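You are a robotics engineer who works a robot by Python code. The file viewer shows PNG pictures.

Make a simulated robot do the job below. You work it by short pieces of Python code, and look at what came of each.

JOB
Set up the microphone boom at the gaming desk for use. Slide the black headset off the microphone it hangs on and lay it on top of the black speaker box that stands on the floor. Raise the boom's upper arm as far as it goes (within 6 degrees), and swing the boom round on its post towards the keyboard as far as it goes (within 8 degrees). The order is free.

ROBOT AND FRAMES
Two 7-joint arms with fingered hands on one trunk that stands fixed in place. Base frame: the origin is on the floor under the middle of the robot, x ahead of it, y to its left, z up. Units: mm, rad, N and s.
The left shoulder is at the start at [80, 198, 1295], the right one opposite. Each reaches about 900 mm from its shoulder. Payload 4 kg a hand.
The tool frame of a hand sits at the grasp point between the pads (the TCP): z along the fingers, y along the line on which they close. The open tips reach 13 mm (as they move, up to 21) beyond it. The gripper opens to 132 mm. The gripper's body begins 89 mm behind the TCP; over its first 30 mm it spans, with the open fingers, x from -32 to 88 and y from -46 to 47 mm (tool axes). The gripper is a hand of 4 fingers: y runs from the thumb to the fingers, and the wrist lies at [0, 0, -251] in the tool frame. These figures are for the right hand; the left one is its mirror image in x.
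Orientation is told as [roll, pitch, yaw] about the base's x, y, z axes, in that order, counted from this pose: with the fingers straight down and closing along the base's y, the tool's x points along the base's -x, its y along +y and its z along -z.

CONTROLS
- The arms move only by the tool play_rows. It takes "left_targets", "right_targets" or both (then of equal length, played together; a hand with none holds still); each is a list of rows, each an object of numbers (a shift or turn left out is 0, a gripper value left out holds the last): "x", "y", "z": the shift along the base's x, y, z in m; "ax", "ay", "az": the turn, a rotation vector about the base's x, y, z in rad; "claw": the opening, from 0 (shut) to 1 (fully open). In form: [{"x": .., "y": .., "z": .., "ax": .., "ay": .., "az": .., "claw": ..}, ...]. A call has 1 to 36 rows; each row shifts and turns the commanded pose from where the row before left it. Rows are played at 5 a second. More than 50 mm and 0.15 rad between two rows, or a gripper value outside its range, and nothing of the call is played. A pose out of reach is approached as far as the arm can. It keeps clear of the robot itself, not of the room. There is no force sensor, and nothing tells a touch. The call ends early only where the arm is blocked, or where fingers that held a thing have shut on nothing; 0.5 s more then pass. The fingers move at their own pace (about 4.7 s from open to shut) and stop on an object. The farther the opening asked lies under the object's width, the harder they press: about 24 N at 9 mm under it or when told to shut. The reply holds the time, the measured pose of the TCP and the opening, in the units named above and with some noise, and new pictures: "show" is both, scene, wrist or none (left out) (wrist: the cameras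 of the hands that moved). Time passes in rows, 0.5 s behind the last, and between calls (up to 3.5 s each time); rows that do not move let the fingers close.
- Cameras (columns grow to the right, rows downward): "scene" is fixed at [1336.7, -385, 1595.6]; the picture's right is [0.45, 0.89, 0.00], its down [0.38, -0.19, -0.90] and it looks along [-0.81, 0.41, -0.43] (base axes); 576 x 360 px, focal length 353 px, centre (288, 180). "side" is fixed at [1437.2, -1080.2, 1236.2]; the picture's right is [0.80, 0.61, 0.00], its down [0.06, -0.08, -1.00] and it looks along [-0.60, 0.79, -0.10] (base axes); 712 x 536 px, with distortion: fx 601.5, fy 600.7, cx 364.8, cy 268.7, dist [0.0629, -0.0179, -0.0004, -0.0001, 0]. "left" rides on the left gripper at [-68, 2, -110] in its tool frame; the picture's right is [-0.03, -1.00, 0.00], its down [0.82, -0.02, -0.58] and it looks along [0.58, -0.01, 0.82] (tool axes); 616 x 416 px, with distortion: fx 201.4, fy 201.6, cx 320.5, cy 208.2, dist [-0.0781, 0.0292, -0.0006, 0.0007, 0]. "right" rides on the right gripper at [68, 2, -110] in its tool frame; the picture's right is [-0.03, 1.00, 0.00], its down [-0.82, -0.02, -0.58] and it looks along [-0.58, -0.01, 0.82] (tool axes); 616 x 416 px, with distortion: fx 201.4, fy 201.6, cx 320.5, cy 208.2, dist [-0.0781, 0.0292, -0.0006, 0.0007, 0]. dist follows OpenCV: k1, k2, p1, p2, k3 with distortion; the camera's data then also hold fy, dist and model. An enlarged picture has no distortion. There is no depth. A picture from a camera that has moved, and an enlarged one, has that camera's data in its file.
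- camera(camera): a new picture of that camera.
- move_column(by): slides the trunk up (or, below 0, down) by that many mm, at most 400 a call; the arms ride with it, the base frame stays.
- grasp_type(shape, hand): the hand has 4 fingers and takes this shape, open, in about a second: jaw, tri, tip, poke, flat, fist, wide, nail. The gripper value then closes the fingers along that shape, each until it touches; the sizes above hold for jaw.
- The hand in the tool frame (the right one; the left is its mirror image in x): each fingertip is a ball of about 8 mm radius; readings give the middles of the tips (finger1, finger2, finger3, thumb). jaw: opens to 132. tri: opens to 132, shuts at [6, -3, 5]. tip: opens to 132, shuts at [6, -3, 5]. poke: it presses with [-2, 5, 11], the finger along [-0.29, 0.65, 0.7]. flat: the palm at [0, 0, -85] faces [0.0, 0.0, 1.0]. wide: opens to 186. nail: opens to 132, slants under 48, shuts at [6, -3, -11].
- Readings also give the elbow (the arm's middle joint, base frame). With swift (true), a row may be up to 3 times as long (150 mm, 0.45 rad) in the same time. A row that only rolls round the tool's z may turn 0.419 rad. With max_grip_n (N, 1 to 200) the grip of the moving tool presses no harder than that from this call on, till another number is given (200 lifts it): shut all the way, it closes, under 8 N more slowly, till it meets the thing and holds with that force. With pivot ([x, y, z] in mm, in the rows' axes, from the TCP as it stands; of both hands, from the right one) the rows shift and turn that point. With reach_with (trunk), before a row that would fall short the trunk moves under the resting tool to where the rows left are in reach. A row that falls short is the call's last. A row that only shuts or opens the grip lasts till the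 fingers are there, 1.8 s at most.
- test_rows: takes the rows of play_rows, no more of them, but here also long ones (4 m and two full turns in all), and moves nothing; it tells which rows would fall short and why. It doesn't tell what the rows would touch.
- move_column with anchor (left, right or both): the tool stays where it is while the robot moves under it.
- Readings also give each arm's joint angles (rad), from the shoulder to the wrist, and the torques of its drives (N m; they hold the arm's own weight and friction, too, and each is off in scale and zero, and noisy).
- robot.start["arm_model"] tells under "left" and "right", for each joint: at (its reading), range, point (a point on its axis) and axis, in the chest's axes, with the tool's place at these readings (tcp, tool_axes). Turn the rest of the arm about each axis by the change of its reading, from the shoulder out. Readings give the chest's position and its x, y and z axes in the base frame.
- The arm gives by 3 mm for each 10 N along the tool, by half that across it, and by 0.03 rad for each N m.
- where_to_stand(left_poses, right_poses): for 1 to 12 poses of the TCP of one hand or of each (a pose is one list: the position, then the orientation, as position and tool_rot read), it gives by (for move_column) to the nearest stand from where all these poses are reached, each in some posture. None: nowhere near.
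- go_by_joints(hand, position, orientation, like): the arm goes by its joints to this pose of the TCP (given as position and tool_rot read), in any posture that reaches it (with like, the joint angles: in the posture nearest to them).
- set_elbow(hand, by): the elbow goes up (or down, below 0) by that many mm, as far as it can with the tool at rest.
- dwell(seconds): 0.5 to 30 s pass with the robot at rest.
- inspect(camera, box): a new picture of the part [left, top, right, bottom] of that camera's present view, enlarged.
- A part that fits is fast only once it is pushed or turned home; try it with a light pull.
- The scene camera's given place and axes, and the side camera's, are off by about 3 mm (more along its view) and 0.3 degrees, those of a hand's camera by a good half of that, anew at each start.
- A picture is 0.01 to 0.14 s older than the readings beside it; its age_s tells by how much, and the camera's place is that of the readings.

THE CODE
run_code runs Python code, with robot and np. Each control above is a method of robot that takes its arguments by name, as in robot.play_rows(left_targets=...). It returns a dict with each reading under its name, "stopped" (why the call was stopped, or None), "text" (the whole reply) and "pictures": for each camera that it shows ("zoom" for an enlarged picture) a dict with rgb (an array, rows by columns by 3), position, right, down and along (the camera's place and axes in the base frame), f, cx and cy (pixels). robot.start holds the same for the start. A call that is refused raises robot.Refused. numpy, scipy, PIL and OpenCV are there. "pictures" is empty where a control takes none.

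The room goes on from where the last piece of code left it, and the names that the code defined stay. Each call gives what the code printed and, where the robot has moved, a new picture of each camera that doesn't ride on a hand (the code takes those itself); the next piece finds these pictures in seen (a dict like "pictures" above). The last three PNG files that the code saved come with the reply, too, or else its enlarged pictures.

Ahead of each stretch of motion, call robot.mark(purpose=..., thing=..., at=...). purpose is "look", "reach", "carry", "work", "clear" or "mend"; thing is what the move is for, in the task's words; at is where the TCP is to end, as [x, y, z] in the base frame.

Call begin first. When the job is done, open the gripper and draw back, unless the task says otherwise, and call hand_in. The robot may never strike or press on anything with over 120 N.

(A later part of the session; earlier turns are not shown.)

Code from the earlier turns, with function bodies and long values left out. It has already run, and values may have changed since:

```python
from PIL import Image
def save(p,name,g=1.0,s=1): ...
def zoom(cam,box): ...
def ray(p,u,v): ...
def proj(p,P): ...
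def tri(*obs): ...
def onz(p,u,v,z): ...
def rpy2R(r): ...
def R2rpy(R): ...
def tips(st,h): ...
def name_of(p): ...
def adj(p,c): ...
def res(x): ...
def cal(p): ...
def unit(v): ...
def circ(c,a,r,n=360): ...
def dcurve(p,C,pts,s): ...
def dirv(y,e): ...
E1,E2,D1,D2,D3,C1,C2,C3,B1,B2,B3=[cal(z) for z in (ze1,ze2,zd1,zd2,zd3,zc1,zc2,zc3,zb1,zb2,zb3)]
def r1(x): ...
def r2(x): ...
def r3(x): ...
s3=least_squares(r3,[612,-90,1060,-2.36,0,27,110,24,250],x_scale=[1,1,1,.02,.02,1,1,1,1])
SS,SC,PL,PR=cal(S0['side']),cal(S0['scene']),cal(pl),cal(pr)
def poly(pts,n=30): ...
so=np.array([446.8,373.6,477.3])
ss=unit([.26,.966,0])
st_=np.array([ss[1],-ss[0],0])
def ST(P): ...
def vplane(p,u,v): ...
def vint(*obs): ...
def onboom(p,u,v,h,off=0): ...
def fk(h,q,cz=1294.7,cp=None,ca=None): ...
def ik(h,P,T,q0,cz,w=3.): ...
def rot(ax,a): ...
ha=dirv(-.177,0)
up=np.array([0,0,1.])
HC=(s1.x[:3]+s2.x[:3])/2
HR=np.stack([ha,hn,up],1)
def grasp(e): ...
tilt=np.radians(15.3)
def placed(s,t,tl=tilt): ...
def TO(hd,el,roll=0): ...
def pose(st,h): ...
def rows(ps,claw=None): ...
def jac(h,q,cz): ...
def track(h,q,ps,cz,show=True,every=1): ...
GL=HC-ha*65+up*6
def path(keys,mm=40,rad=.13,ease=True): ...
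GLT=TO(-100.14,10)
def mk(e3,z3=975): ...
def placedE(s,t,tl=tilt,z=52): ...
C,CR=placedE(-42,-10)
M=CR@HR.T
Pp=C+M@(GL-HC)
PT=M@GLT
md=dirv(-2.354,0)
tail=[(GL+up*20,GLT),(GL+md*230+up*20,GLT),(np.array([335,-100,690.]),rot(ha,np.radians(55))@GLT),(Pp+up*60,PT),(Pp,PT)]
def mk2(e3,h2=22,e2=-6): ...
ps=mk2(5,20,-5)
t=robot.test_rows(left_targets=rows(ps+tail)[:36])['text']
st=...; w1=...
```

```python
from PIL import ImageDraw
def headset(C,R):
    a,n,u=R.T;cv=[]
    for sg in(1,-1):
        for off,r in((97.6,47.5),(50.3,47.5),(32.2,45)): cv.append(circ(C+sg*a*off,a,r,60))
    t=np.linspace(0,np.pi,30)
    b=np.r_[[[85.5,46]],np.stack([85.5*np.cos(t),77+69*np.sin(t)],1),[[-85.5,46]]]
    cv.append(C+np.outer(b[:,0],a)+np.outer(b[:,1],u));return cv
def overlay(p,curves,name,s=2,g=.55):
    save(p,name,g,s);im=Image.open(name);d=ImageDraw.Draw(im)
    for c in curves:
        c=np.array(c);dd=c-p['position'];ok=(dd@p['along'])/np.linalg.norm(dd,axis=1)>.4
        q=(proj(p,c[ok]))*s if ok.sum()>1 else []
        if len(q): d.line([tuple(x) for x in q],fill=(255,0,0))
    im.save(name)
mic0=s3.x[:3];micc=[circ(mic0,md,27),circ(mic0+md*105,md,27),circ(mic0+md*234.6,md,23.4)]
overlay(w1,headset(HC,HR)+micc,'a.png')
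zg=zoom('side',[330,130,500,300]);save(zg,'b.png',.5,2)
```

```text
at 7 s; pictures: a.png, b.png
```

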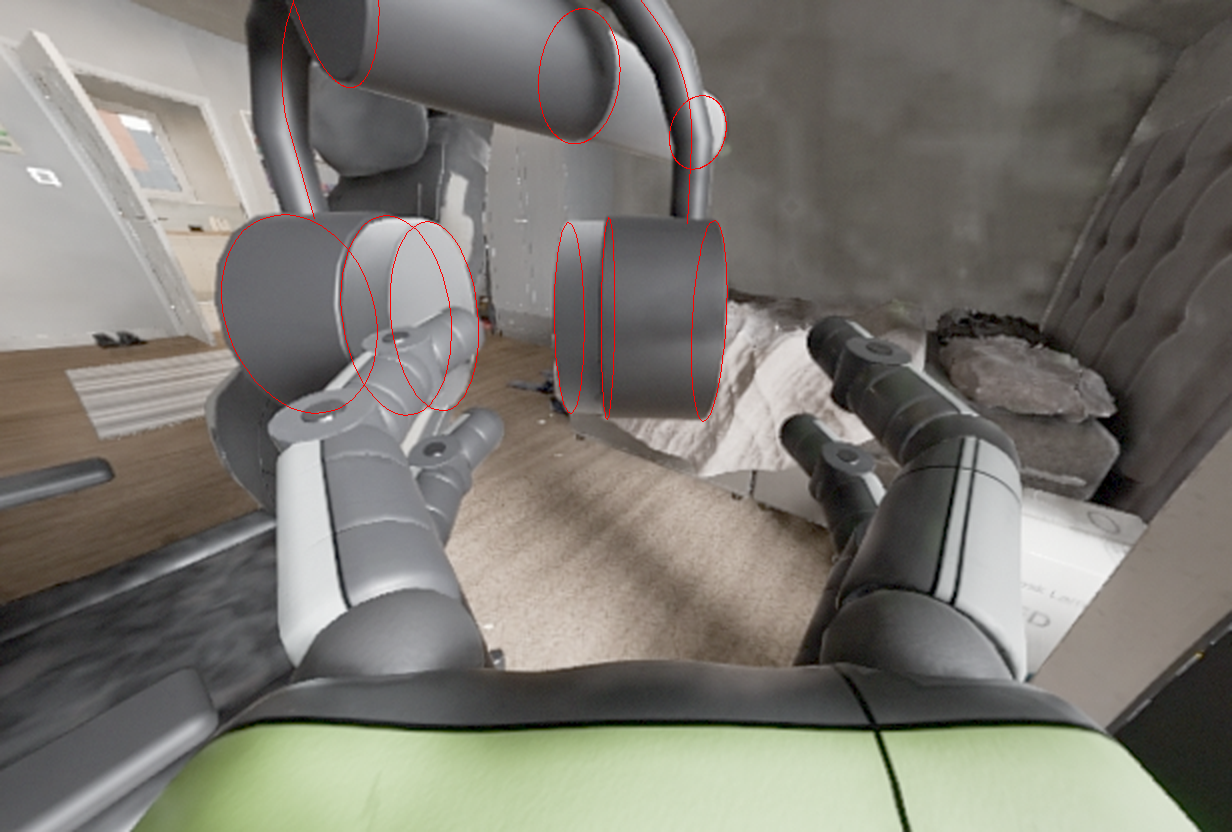

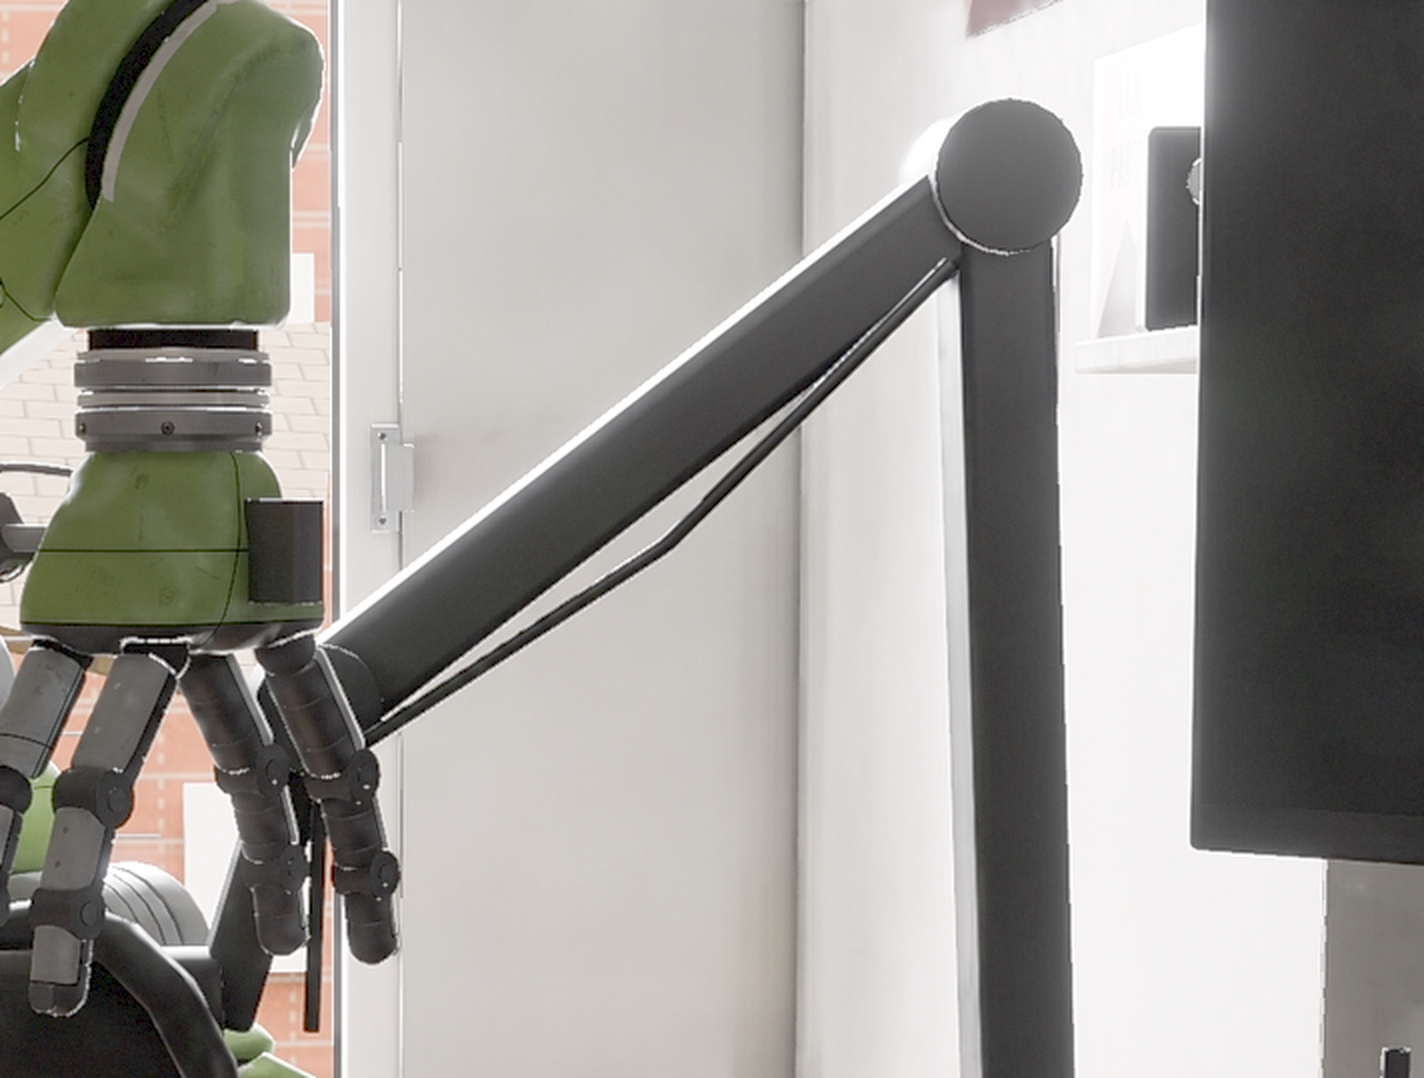

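```python
cmdL=ps[-1]
def brief(st,h):
    print('stopped',st['stopped'],'t',st['time'],{k[len(h)+1:]:v for k,v in st.items() if k.startswith(h)},st.get('chest position'))
p2=path([cmdL,(GL+ha*1.0,GLT)],mm=22)
rr=rows(p2)+[dict(claw=0.0)]
st=robot.play_rows(left_targets=rr,show='wrist');cmdL=p2[-1];brief(st,'left')
w2=st['pictures']['left'];overlay(w2,headset(HC,HR)+micc,'a.png')
overlay(cal(zoom('side',[215,250,395,385])),headset(HC,HR)+micc,'b.png',1.5)
```

```text
stopped None t 10.7 {'position': [502.8, -113.9, 954.8], 'tool_rot': [-3.14, -1.393, 1.387], 'gripper_width': 59.1, 'shape': 'jaw', 'fingertips': [[-17.8, 38.0, 5.2], [17.8, 37.9, 5.7], [18.0, -37.7, 5.4], [-18.0, -36.8, 5.2]], 'joint angles': [-0.147, 0.361, 0.206, 0.78, 2.407, -2.016, 0.454], 'joint torques': [-0.03, 16.88, 13.39, 6.91, 0.89, 0.32, -0.03], 'elbow': [259.9, 169.9, 1015.9], "joints allow a turn about the tool's z of": [3.491, -2.618]} [4.0, -0.7, 1293.4]
at 11 s; pictures: scene, side, a.png, b.png
```

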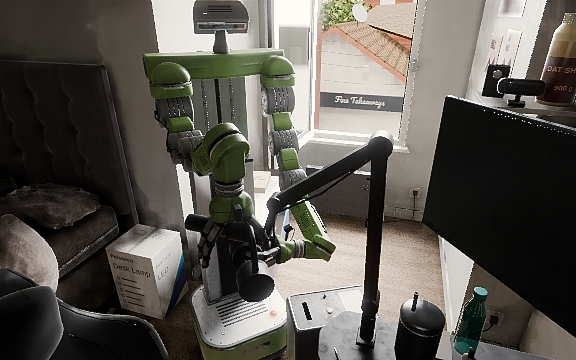

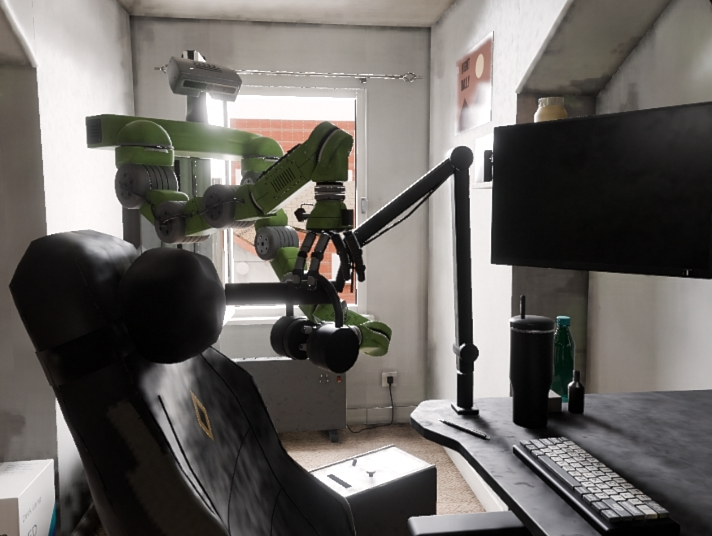

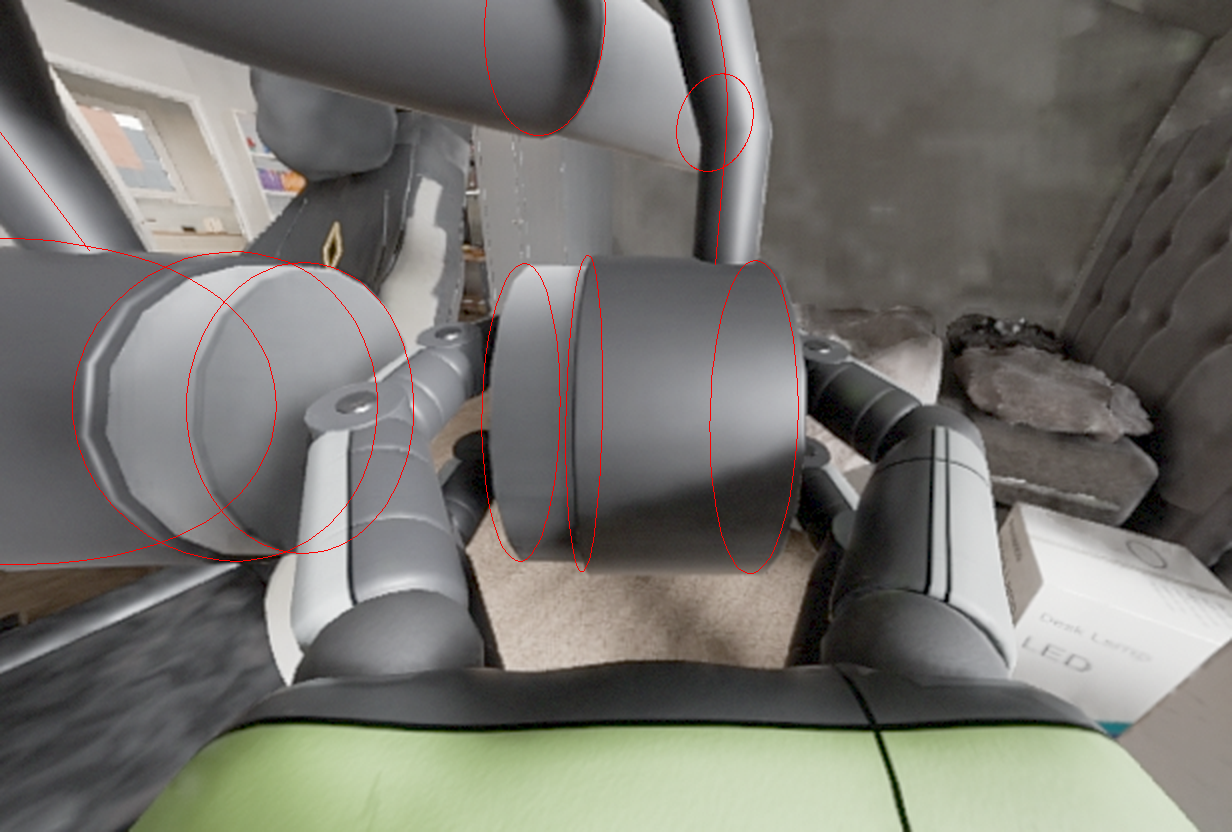

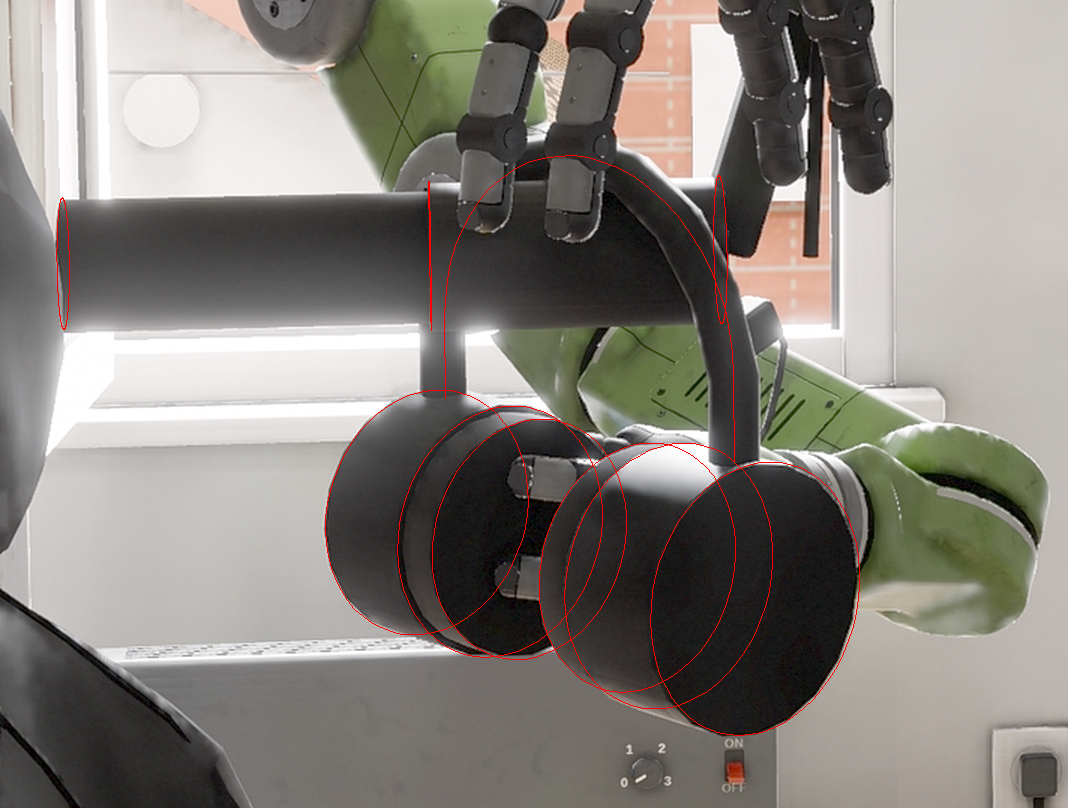

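```python
gP,gT=pose(st,'left');relC=gT.T@(HC-ha*1-gP);relR=gT.T@HR
cmdL=(gP,gT)
robot.mark(purpose='carry',thing='black headset',at=[float(v) for v in Pp.round()])
p3=path([cmdL,(gP+up*15+md*6,gT),(gP+up*21+md*40,gT),(gP+up*20+md*150,gT)],mm=16)
st=robot.play_rows(left_targets=rows(p3),show='wrist');cmdL=p3[-1];brief(st,'left')
def held(P,T): return P+T@relC,T@relR
w3=st['pictures']['left'];overlay(w3,headset(*held(*pose(st,'left')))+micc,'a.png')
overlay(cal(zoom('side',[200,240,380,375])),headset(*held(*pose(st,'left')))+micc,'b.png',1.5)
overlay(cal(zoom('scene',[150,180,310,300])),headset(*held(*pose(st,'left')))+micc,'c.png',2)
```

```text
stopped None t 13.5 {'position': [396.0, -220.8, 974.8], 'tool_rot': [-3.106, -1.392, 1.356], 'gripper_width': 59.0, 'shape': 'jaw', 'fingertips': [[-17.8, 38.0, 5.2], [17.8, 37.9, 5.7], [18.0, -37.7, 5.4], [-18.0, -36.8, 5.2]], 'joint angles': [-0.452, 0.002, 0.367, 1.152, 2.231, -1.562, 0.363], 'joint torques': [-0.13, 14.47, 14.96, 10.06, 1.45, 0.42, -0.22], 'elbow': [166.5, 156.6, 980.8], "joints allow a turn about the tool's z of": [3.316, -2.793]} [4.3, -0.4, 1292.9]
at 13 s; pictures: scene, side, a.png, b.png, c.png
```

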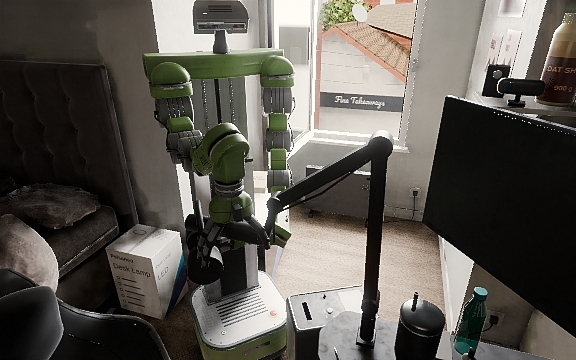

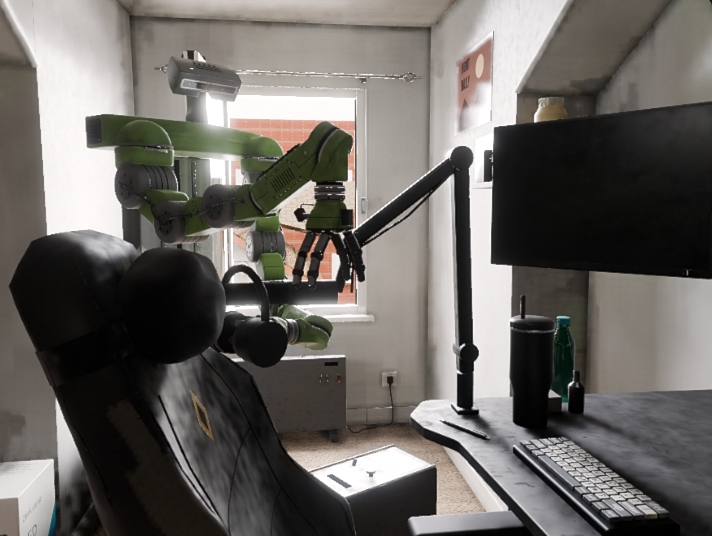

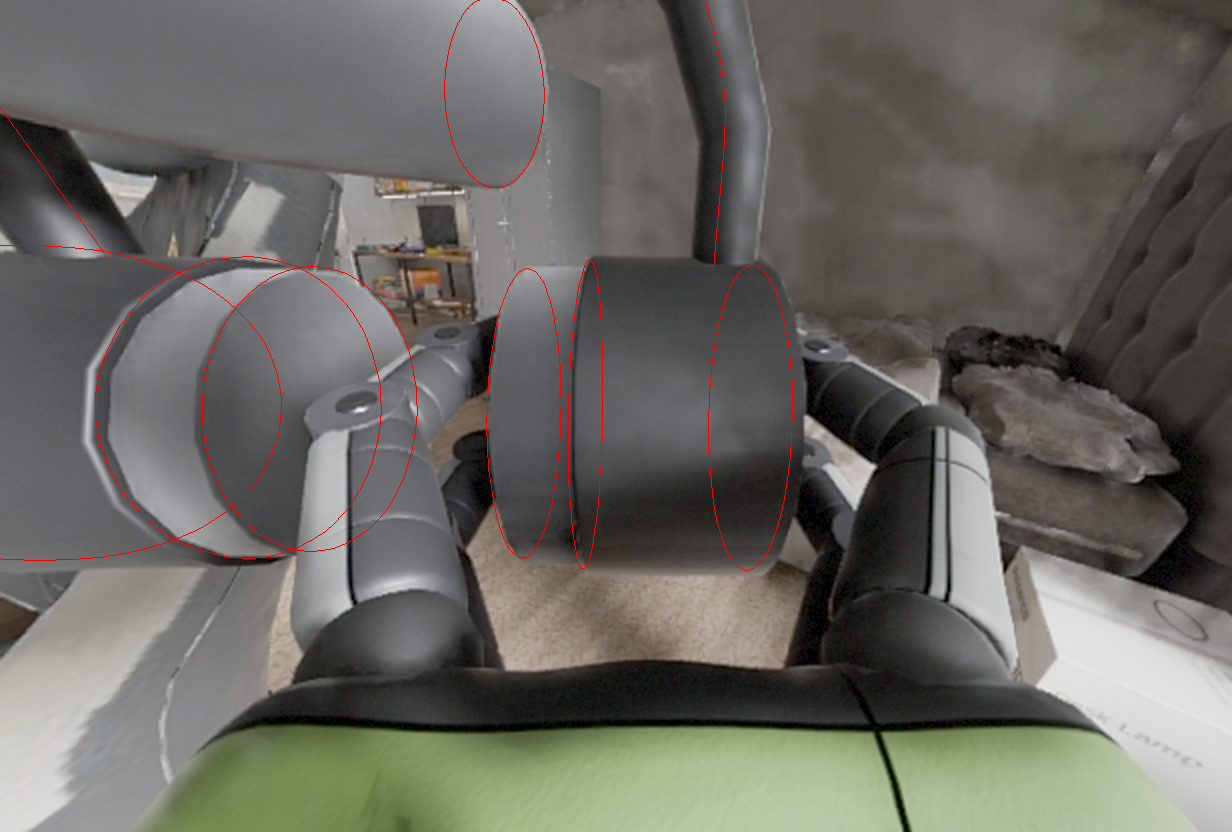

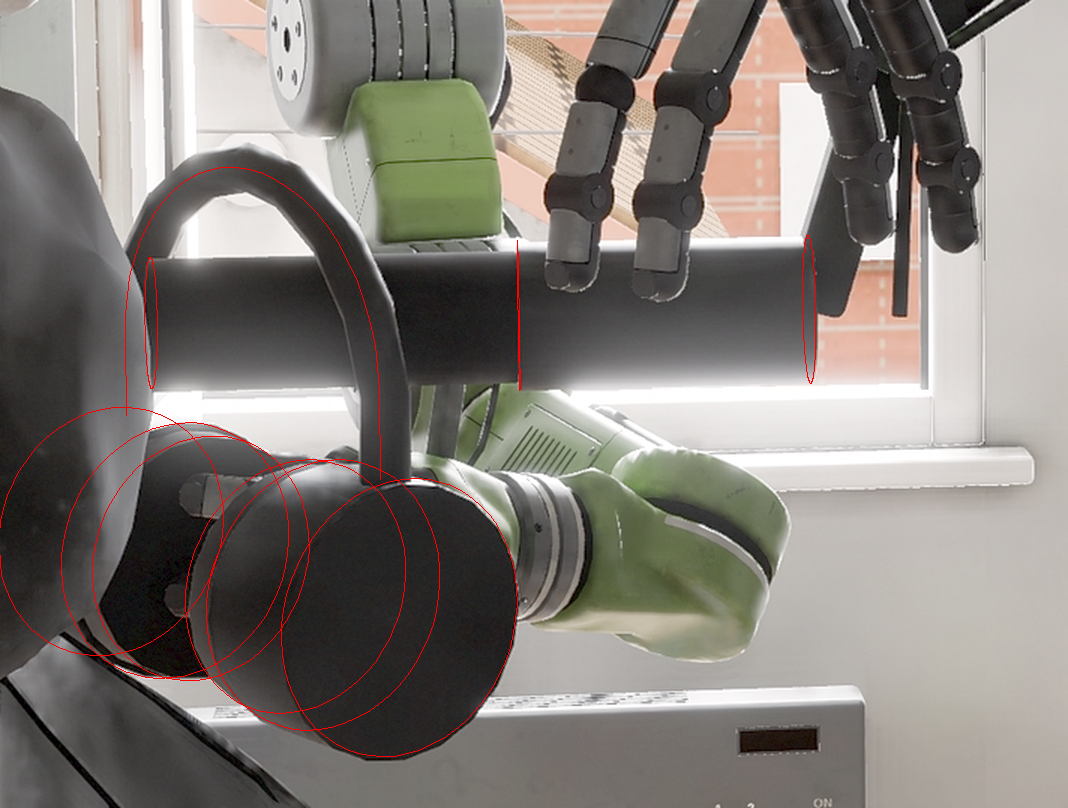

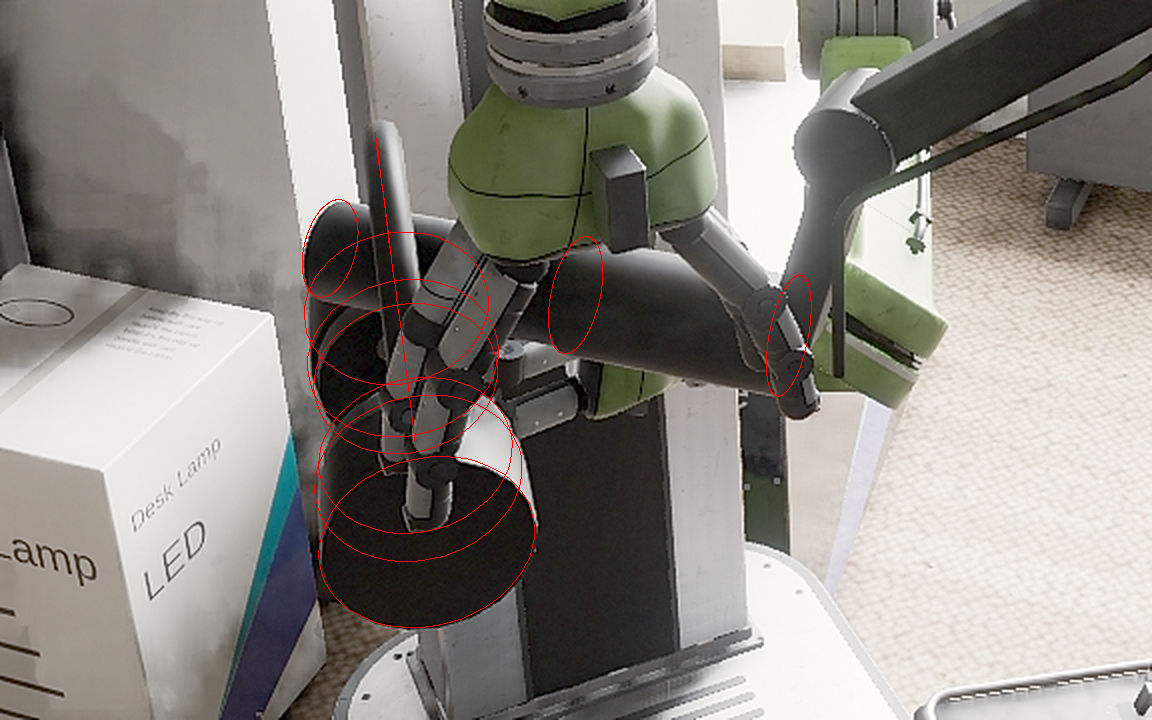

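```python
def segd(P,a,b):
    t=np.clip((P-a)@(b-a)/((b-a)@(b-a)),0,1);return np.linalg.norm(P-a-np.outer(t,b-a),axis=1)
def cyld(P,a,d,L,r):
    t=(P-a)@d;rad=np.linalg.norm(P-a-np.outer(t,d),axis=1);return np.hypot(np.maximum(0,np.maximum(-t,t-L)),np.maximum(0,rad-r))
C,CR=placedE(-42,-10);PT=CR@relR.T;Pp=C-PT@relC;print(Pp)
A=lambda d:rot(ha,np.radians(d))@gT
p4=path([cmdL,(gP+up*18+md*222,A(1)),([330,-280,915],A(18)),([345,-110,740],A(55)),([358,160,645],rot(up,-.05)@A(90)),(Pp+up*60,PT)],mm=32,rad=.09)
print(len(p4))
for P,T in p4[:14]:
    cv=headset(*held(P,T));print(P.round(),round(cyld(cv[-1],mic0,md,235,23.4).min()-10),round(cyld(np.concatenate(cv[:-1]),mic0,md,235,23.4).min()),round(cyld(np.array([P+T@[-75,0,-110]]),mic0,md,235,27).min()-25))
Q=track('left',st['left_joint angles'],p4+[(Pp,PT)],1293,every=3)
print(robot.test_rows(left_targets=rows(p4+[(Pp,PT)]))['text'])
```

```text
[360.976 346.976 525.979]
32
[ 397. -220.  975.] 22 28 74
[ 387. -230.  975.] 22 28 74
[ 370. -248.  974.] 22 28 73
[ 347. -270.  973.] 26 30 73
[ 337. -277.  958.] 31 46 75
[ 333. -279.  941.] 40 61 75
[ 330. -280.  923.] 54 78 75
[ 330. -278.  903.] 69 96 78
[ 331. -268.  880.] 80 116 87
[ 333. -250.  855.] 92 138 102
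[ 335. -229.  832.] 105 161 119
[ 337. -206.  811.] 122 182 137
[ 339. -182.  791.] 142 202 156
[ 341. -158.  771.] 164 220 175
0 [-0.45  0.02  0.36  1.14  2.23 -1.57  0.36] err 0 P [ 397. -220.  975.] W [442.  23. 930.] E [169. 154. 983.] fore [-26.  -3.] tool [-100.   10.]
3 [-0.62 -0.05  0.38  1.2   2.15 -1.35  0.27] err 0 P [ 347. -270.  973.] W [392. -26. 932.] E [145. 150. 979.] fore [-36.  -2.] tool [-100.    9.]
6 [-0.66 -0.12  0.45  1.25  1.81 -1.29  0.43] err 0 P [ 330. -280.  923.] W [376. -34. 948.] E [135. 154. 980.] fore [-38.   1.] tool [-100.   -6.]
9 [-0.63 -0.16  0.49  1.25  1.56 -1.36  0.56] err 0 P [ 333. -250.  855.] W [375. -19. 944.] E [129. 161. 980.] fore [-36.   0.] tool [-100.  -21.]
12 [-0.53 -0.23  0.5   1.27  1.4  -1.49  0.61] err 0 P [ 339. -182.  791.] W [377.  24. 929.] E [114. 177. 977.] fore [-30.  -2.] tool [-100.  -33.]
15 [-0.41 -0.29  0.5   1.28  1.26 -1.63  0.6 ] err 0 P [ 345. -105.  737.] W [378.  68. 917.] E [101. 188. 976.] fore [-23.  -4.] tool [-101.  -46.]
18 [-0.29 -0.34  0.51  1.32  1.09 -1.75  0.57] err 0 P [351. -19. 700.] W [377. 110. 914.] E [ 88. 195. 976.] fore [-16.  -5.] tool [-102.  -58.]
21 [-0.15 -0.37  0.5   1.34  0.92 -1.82  0.47] err 0 P [355.  70. 672.] W [374. 154. 908.] E [ 77. 197. 975.] fore [-8. -6.] tool [-103.  -70.]
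24 [ 0.02 -0.35  0.44  1.34  0.73 -1.78  0.29] err 0 P [358. 160. 645.] W [369. 203. 892.] E [ 72. 197. 971.] fore [ 1. -8.] tool [-105.  -80.]
27 [ 0.21 -0.29  0.35  1.29  0.53 -1.65  0.04] err 0 P [360. 250. 616.] W [363. 258. 867.] E [ 79. 197. 967.] fore [ 12. -12.] tool [-112.  -88.]
30 [ 0.4  -0.18  0.26  1.19  0.36 -1.47 -0.22] err 0 P [361. 333. 590.] W [357. 315. 841.] E [ 98. 205. 964.] fore [ 23. -17.] tool [ 79. -86.]
32 [ 0.43  0.03  0.09  0.92  0.23 -1.15 -0.33] err 0 P [361. 347. 526.] W [356. 325. 776.] E [135. 222. 963.] fore [ 25. -31.] tool [ 78. -85.]
every row is in reach
left fingertips at the last pose, as now bent (base frame): [[394.0, 321.0, 519.0], [404.0, 355.0, 522.0], [330.0, 375.0, 522.0], [322.0, 340.0, 519.0]]
at 13 s; pictures: scene, side
```

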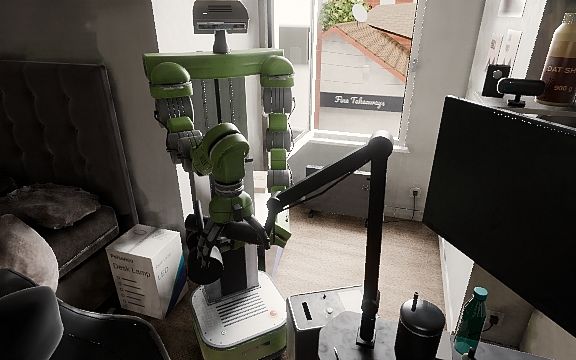

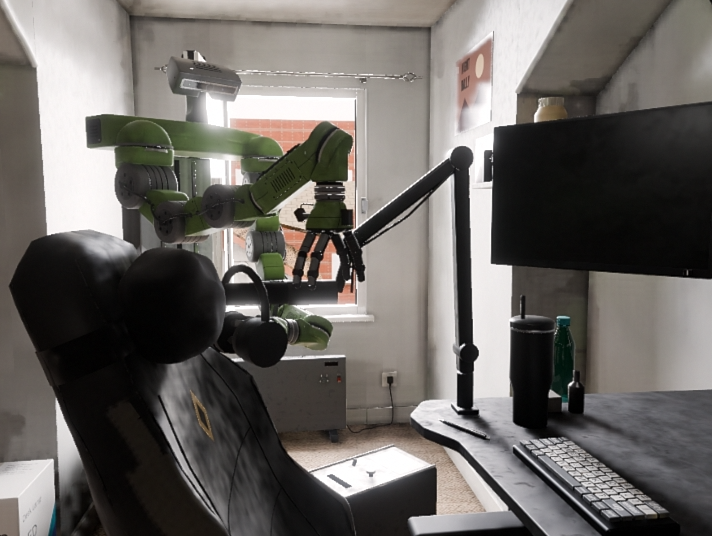

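```python
b1=tri((C2,200/2,325/2),(PL,580/2,635/2));b2=tri((C2,347/2,320/2),(PL,510/2,625/2));b3=tri((C2,285/2,500/2),(PL,618/2,540/2));print(b1,b2,b3)
if b1[0][2]<850 and b1[0][0]<150:
    st=robot.play_rows(left_targets=rows(p4),show='wrist');cmdL=p4[-1];brief(st,'left')
    w4=st['pictures']['left']
    lab=np.array([so+ss*a+st_*b for a,b in[(-50,-75),(50,-75),(50,75),(-50,75),(-50,-75)]])
    ctl=[lab,circ(so-120.2*ss+29.7*st_+17*up,up,13),circ([364.8,279.9,498.2],up,4)]+[np.linspace(so+70*ss+k*94.5*st_+4*up,so-260*ss+k*94.5*st_+4*up,30) for k in(1,-1)]
    hs=headset(*held(*pose(st,'left')))
    overlay(w4,hs+ctl,'a.png')
    overlay(cal(zoom('side',[290,385,450,510])),hs+ctl,'b.png',1.5,.7)
    overlay(cal(zoom('scene',[270,240,390,340])),hs+ctl,'c.png',2,.7)
```

```text
(array([-502.375,  352.92 ,  675.824]), [3.3, 3.3]) (array([-699.989,  635.018,  546.52 ]), [8.6, 8.6]) (array([ 13.389, 226.012, 732.538]), [15.6, 15.6])
stopped None t 20.4 {'position': [364.0, 345.9, 586.1], 'tool_rot': [-0.002, 0.092, -1.835], 'gripper_width': 59.3, 'shape': 'jaw', 'fingertips': [[-17.8, 38.0, 5.2], [17.8, 37.9, 5.7], [18.1, -36.6, 5.1], [-18.0, -36.8, 5.2]], 'joint angles': [0.429, -0.187, 0.302, 1.138, 0.328, -1.415, -0.262], 'joint torques': [0.05, 9.21, 11.77, 9.08, 0.12, 0.29, -0.07], 'elbow': [101.3, 205.6, 967.1], "joints allow a turn about the tool's z of": [2.618, -3.142]} [3.8, 0.1, 1292.5]
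at 20 s; pictures: scene, side, a.png, b.png, c.png
```

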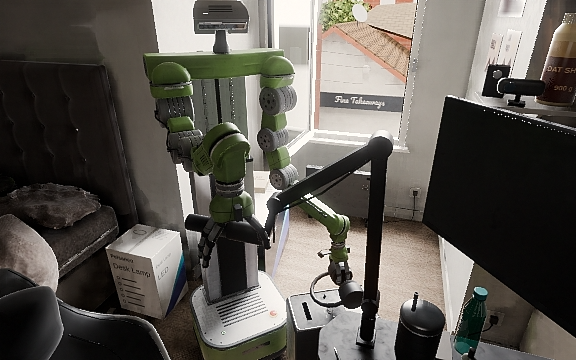

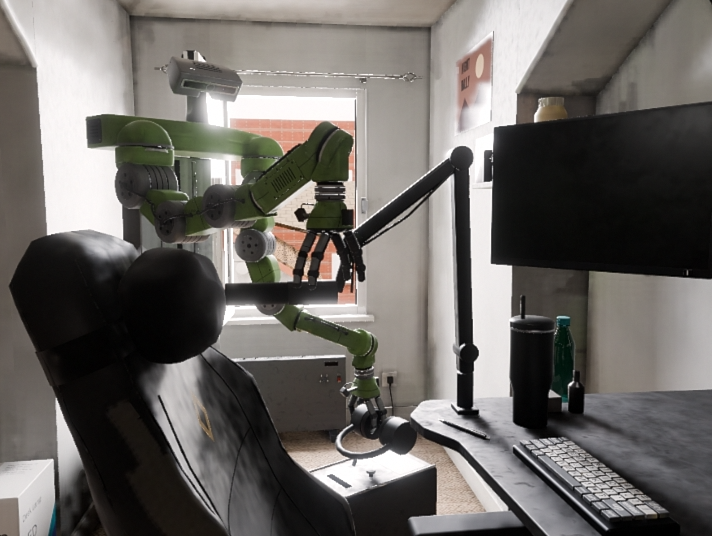

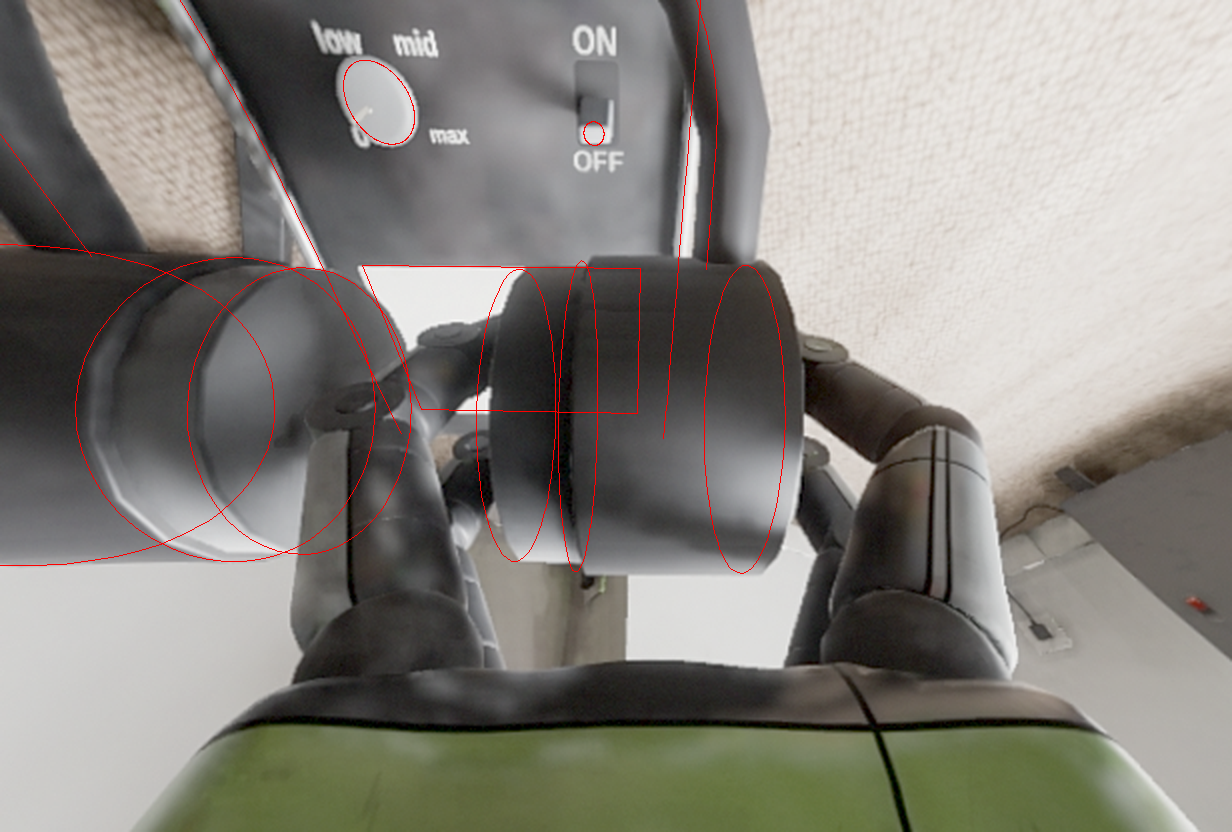

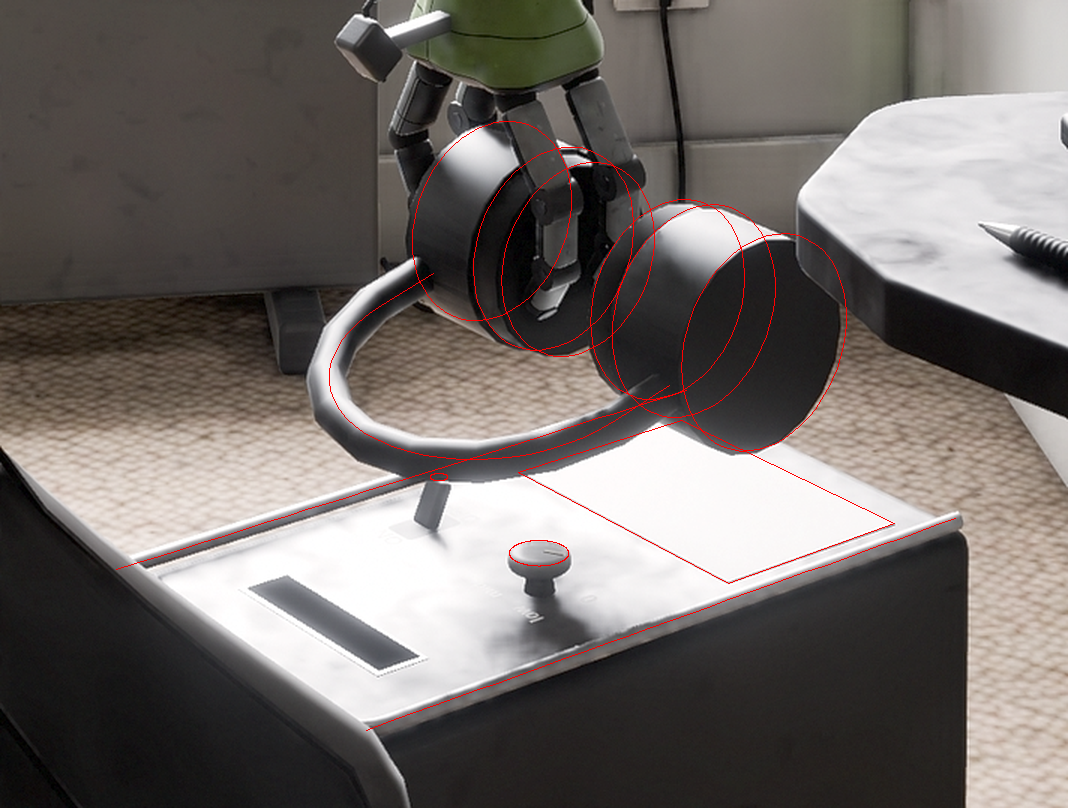

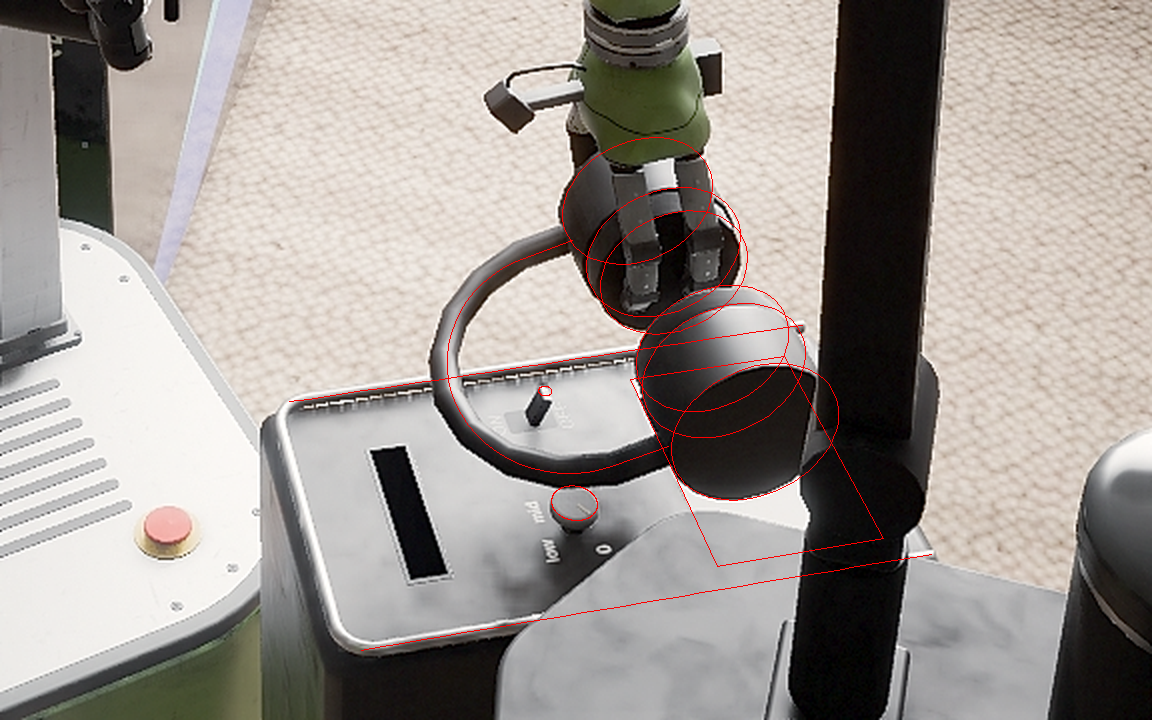

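```python
C,CR=placedE(-42,-10,np.radians(16.2),51.5);CR=rot(ss,np.radians(2.0))@CR
print(CR[:,0])
PT=CR@relR.T;Pp=C-PT@relC;print(Pp)
p5=path([cmdL,(Pp+up*10,PT)],mm=14)+[(Pp+up*5,PT),(Pp+up*2,PT),(Pp,PT)]
st=robot.play_rows(left_targets=rows(p5),show='wrist');cmdL=p5[-1];brief(st,'left')
hs=headset(*held(*pose(st,'left')))
overlay(st['pictures']['left'],[],'a.png')
overlay(cal(zoom('side',[320,425,440,510])),[],'b.png',2,.7)
overlay(cal(zoom('scene',[285,265,381,335])),[],'c.png',2,.7)
```

```text
[ 0.965 -0.26  -0.035]
[360.913 347.048 527.689]
stopped None t 22.2 {'position': [363.4, 347.3, 529.1], 'tool_rot': [-0.039, 0.105, -1.837], 'gripper_width': 59.3, 'shape': 'jaw', 'fingertips': [[-17.8, 38.0, 5.2], [17.8, 37.9, 5.7], [18.1, -36.6, 5.1], [-18.0, -36.8, 5.2]], 'joint angles': [0.408, 0.01, 0.148, 0.878, 0.197, -1.176, -0.284], 'joint torques': [0.35, 8.74, 9.58, 6.37, 0.02, 0.14, -0.01], 'elbow': [137.4, 223.1, 966.7], "joints allow a turn about the tool's z of": [2.618, -3.316]} [4.0, 0.2, 1292.5]
at 22 s; pictures: scene, side, a.png, b.png, c.png
```

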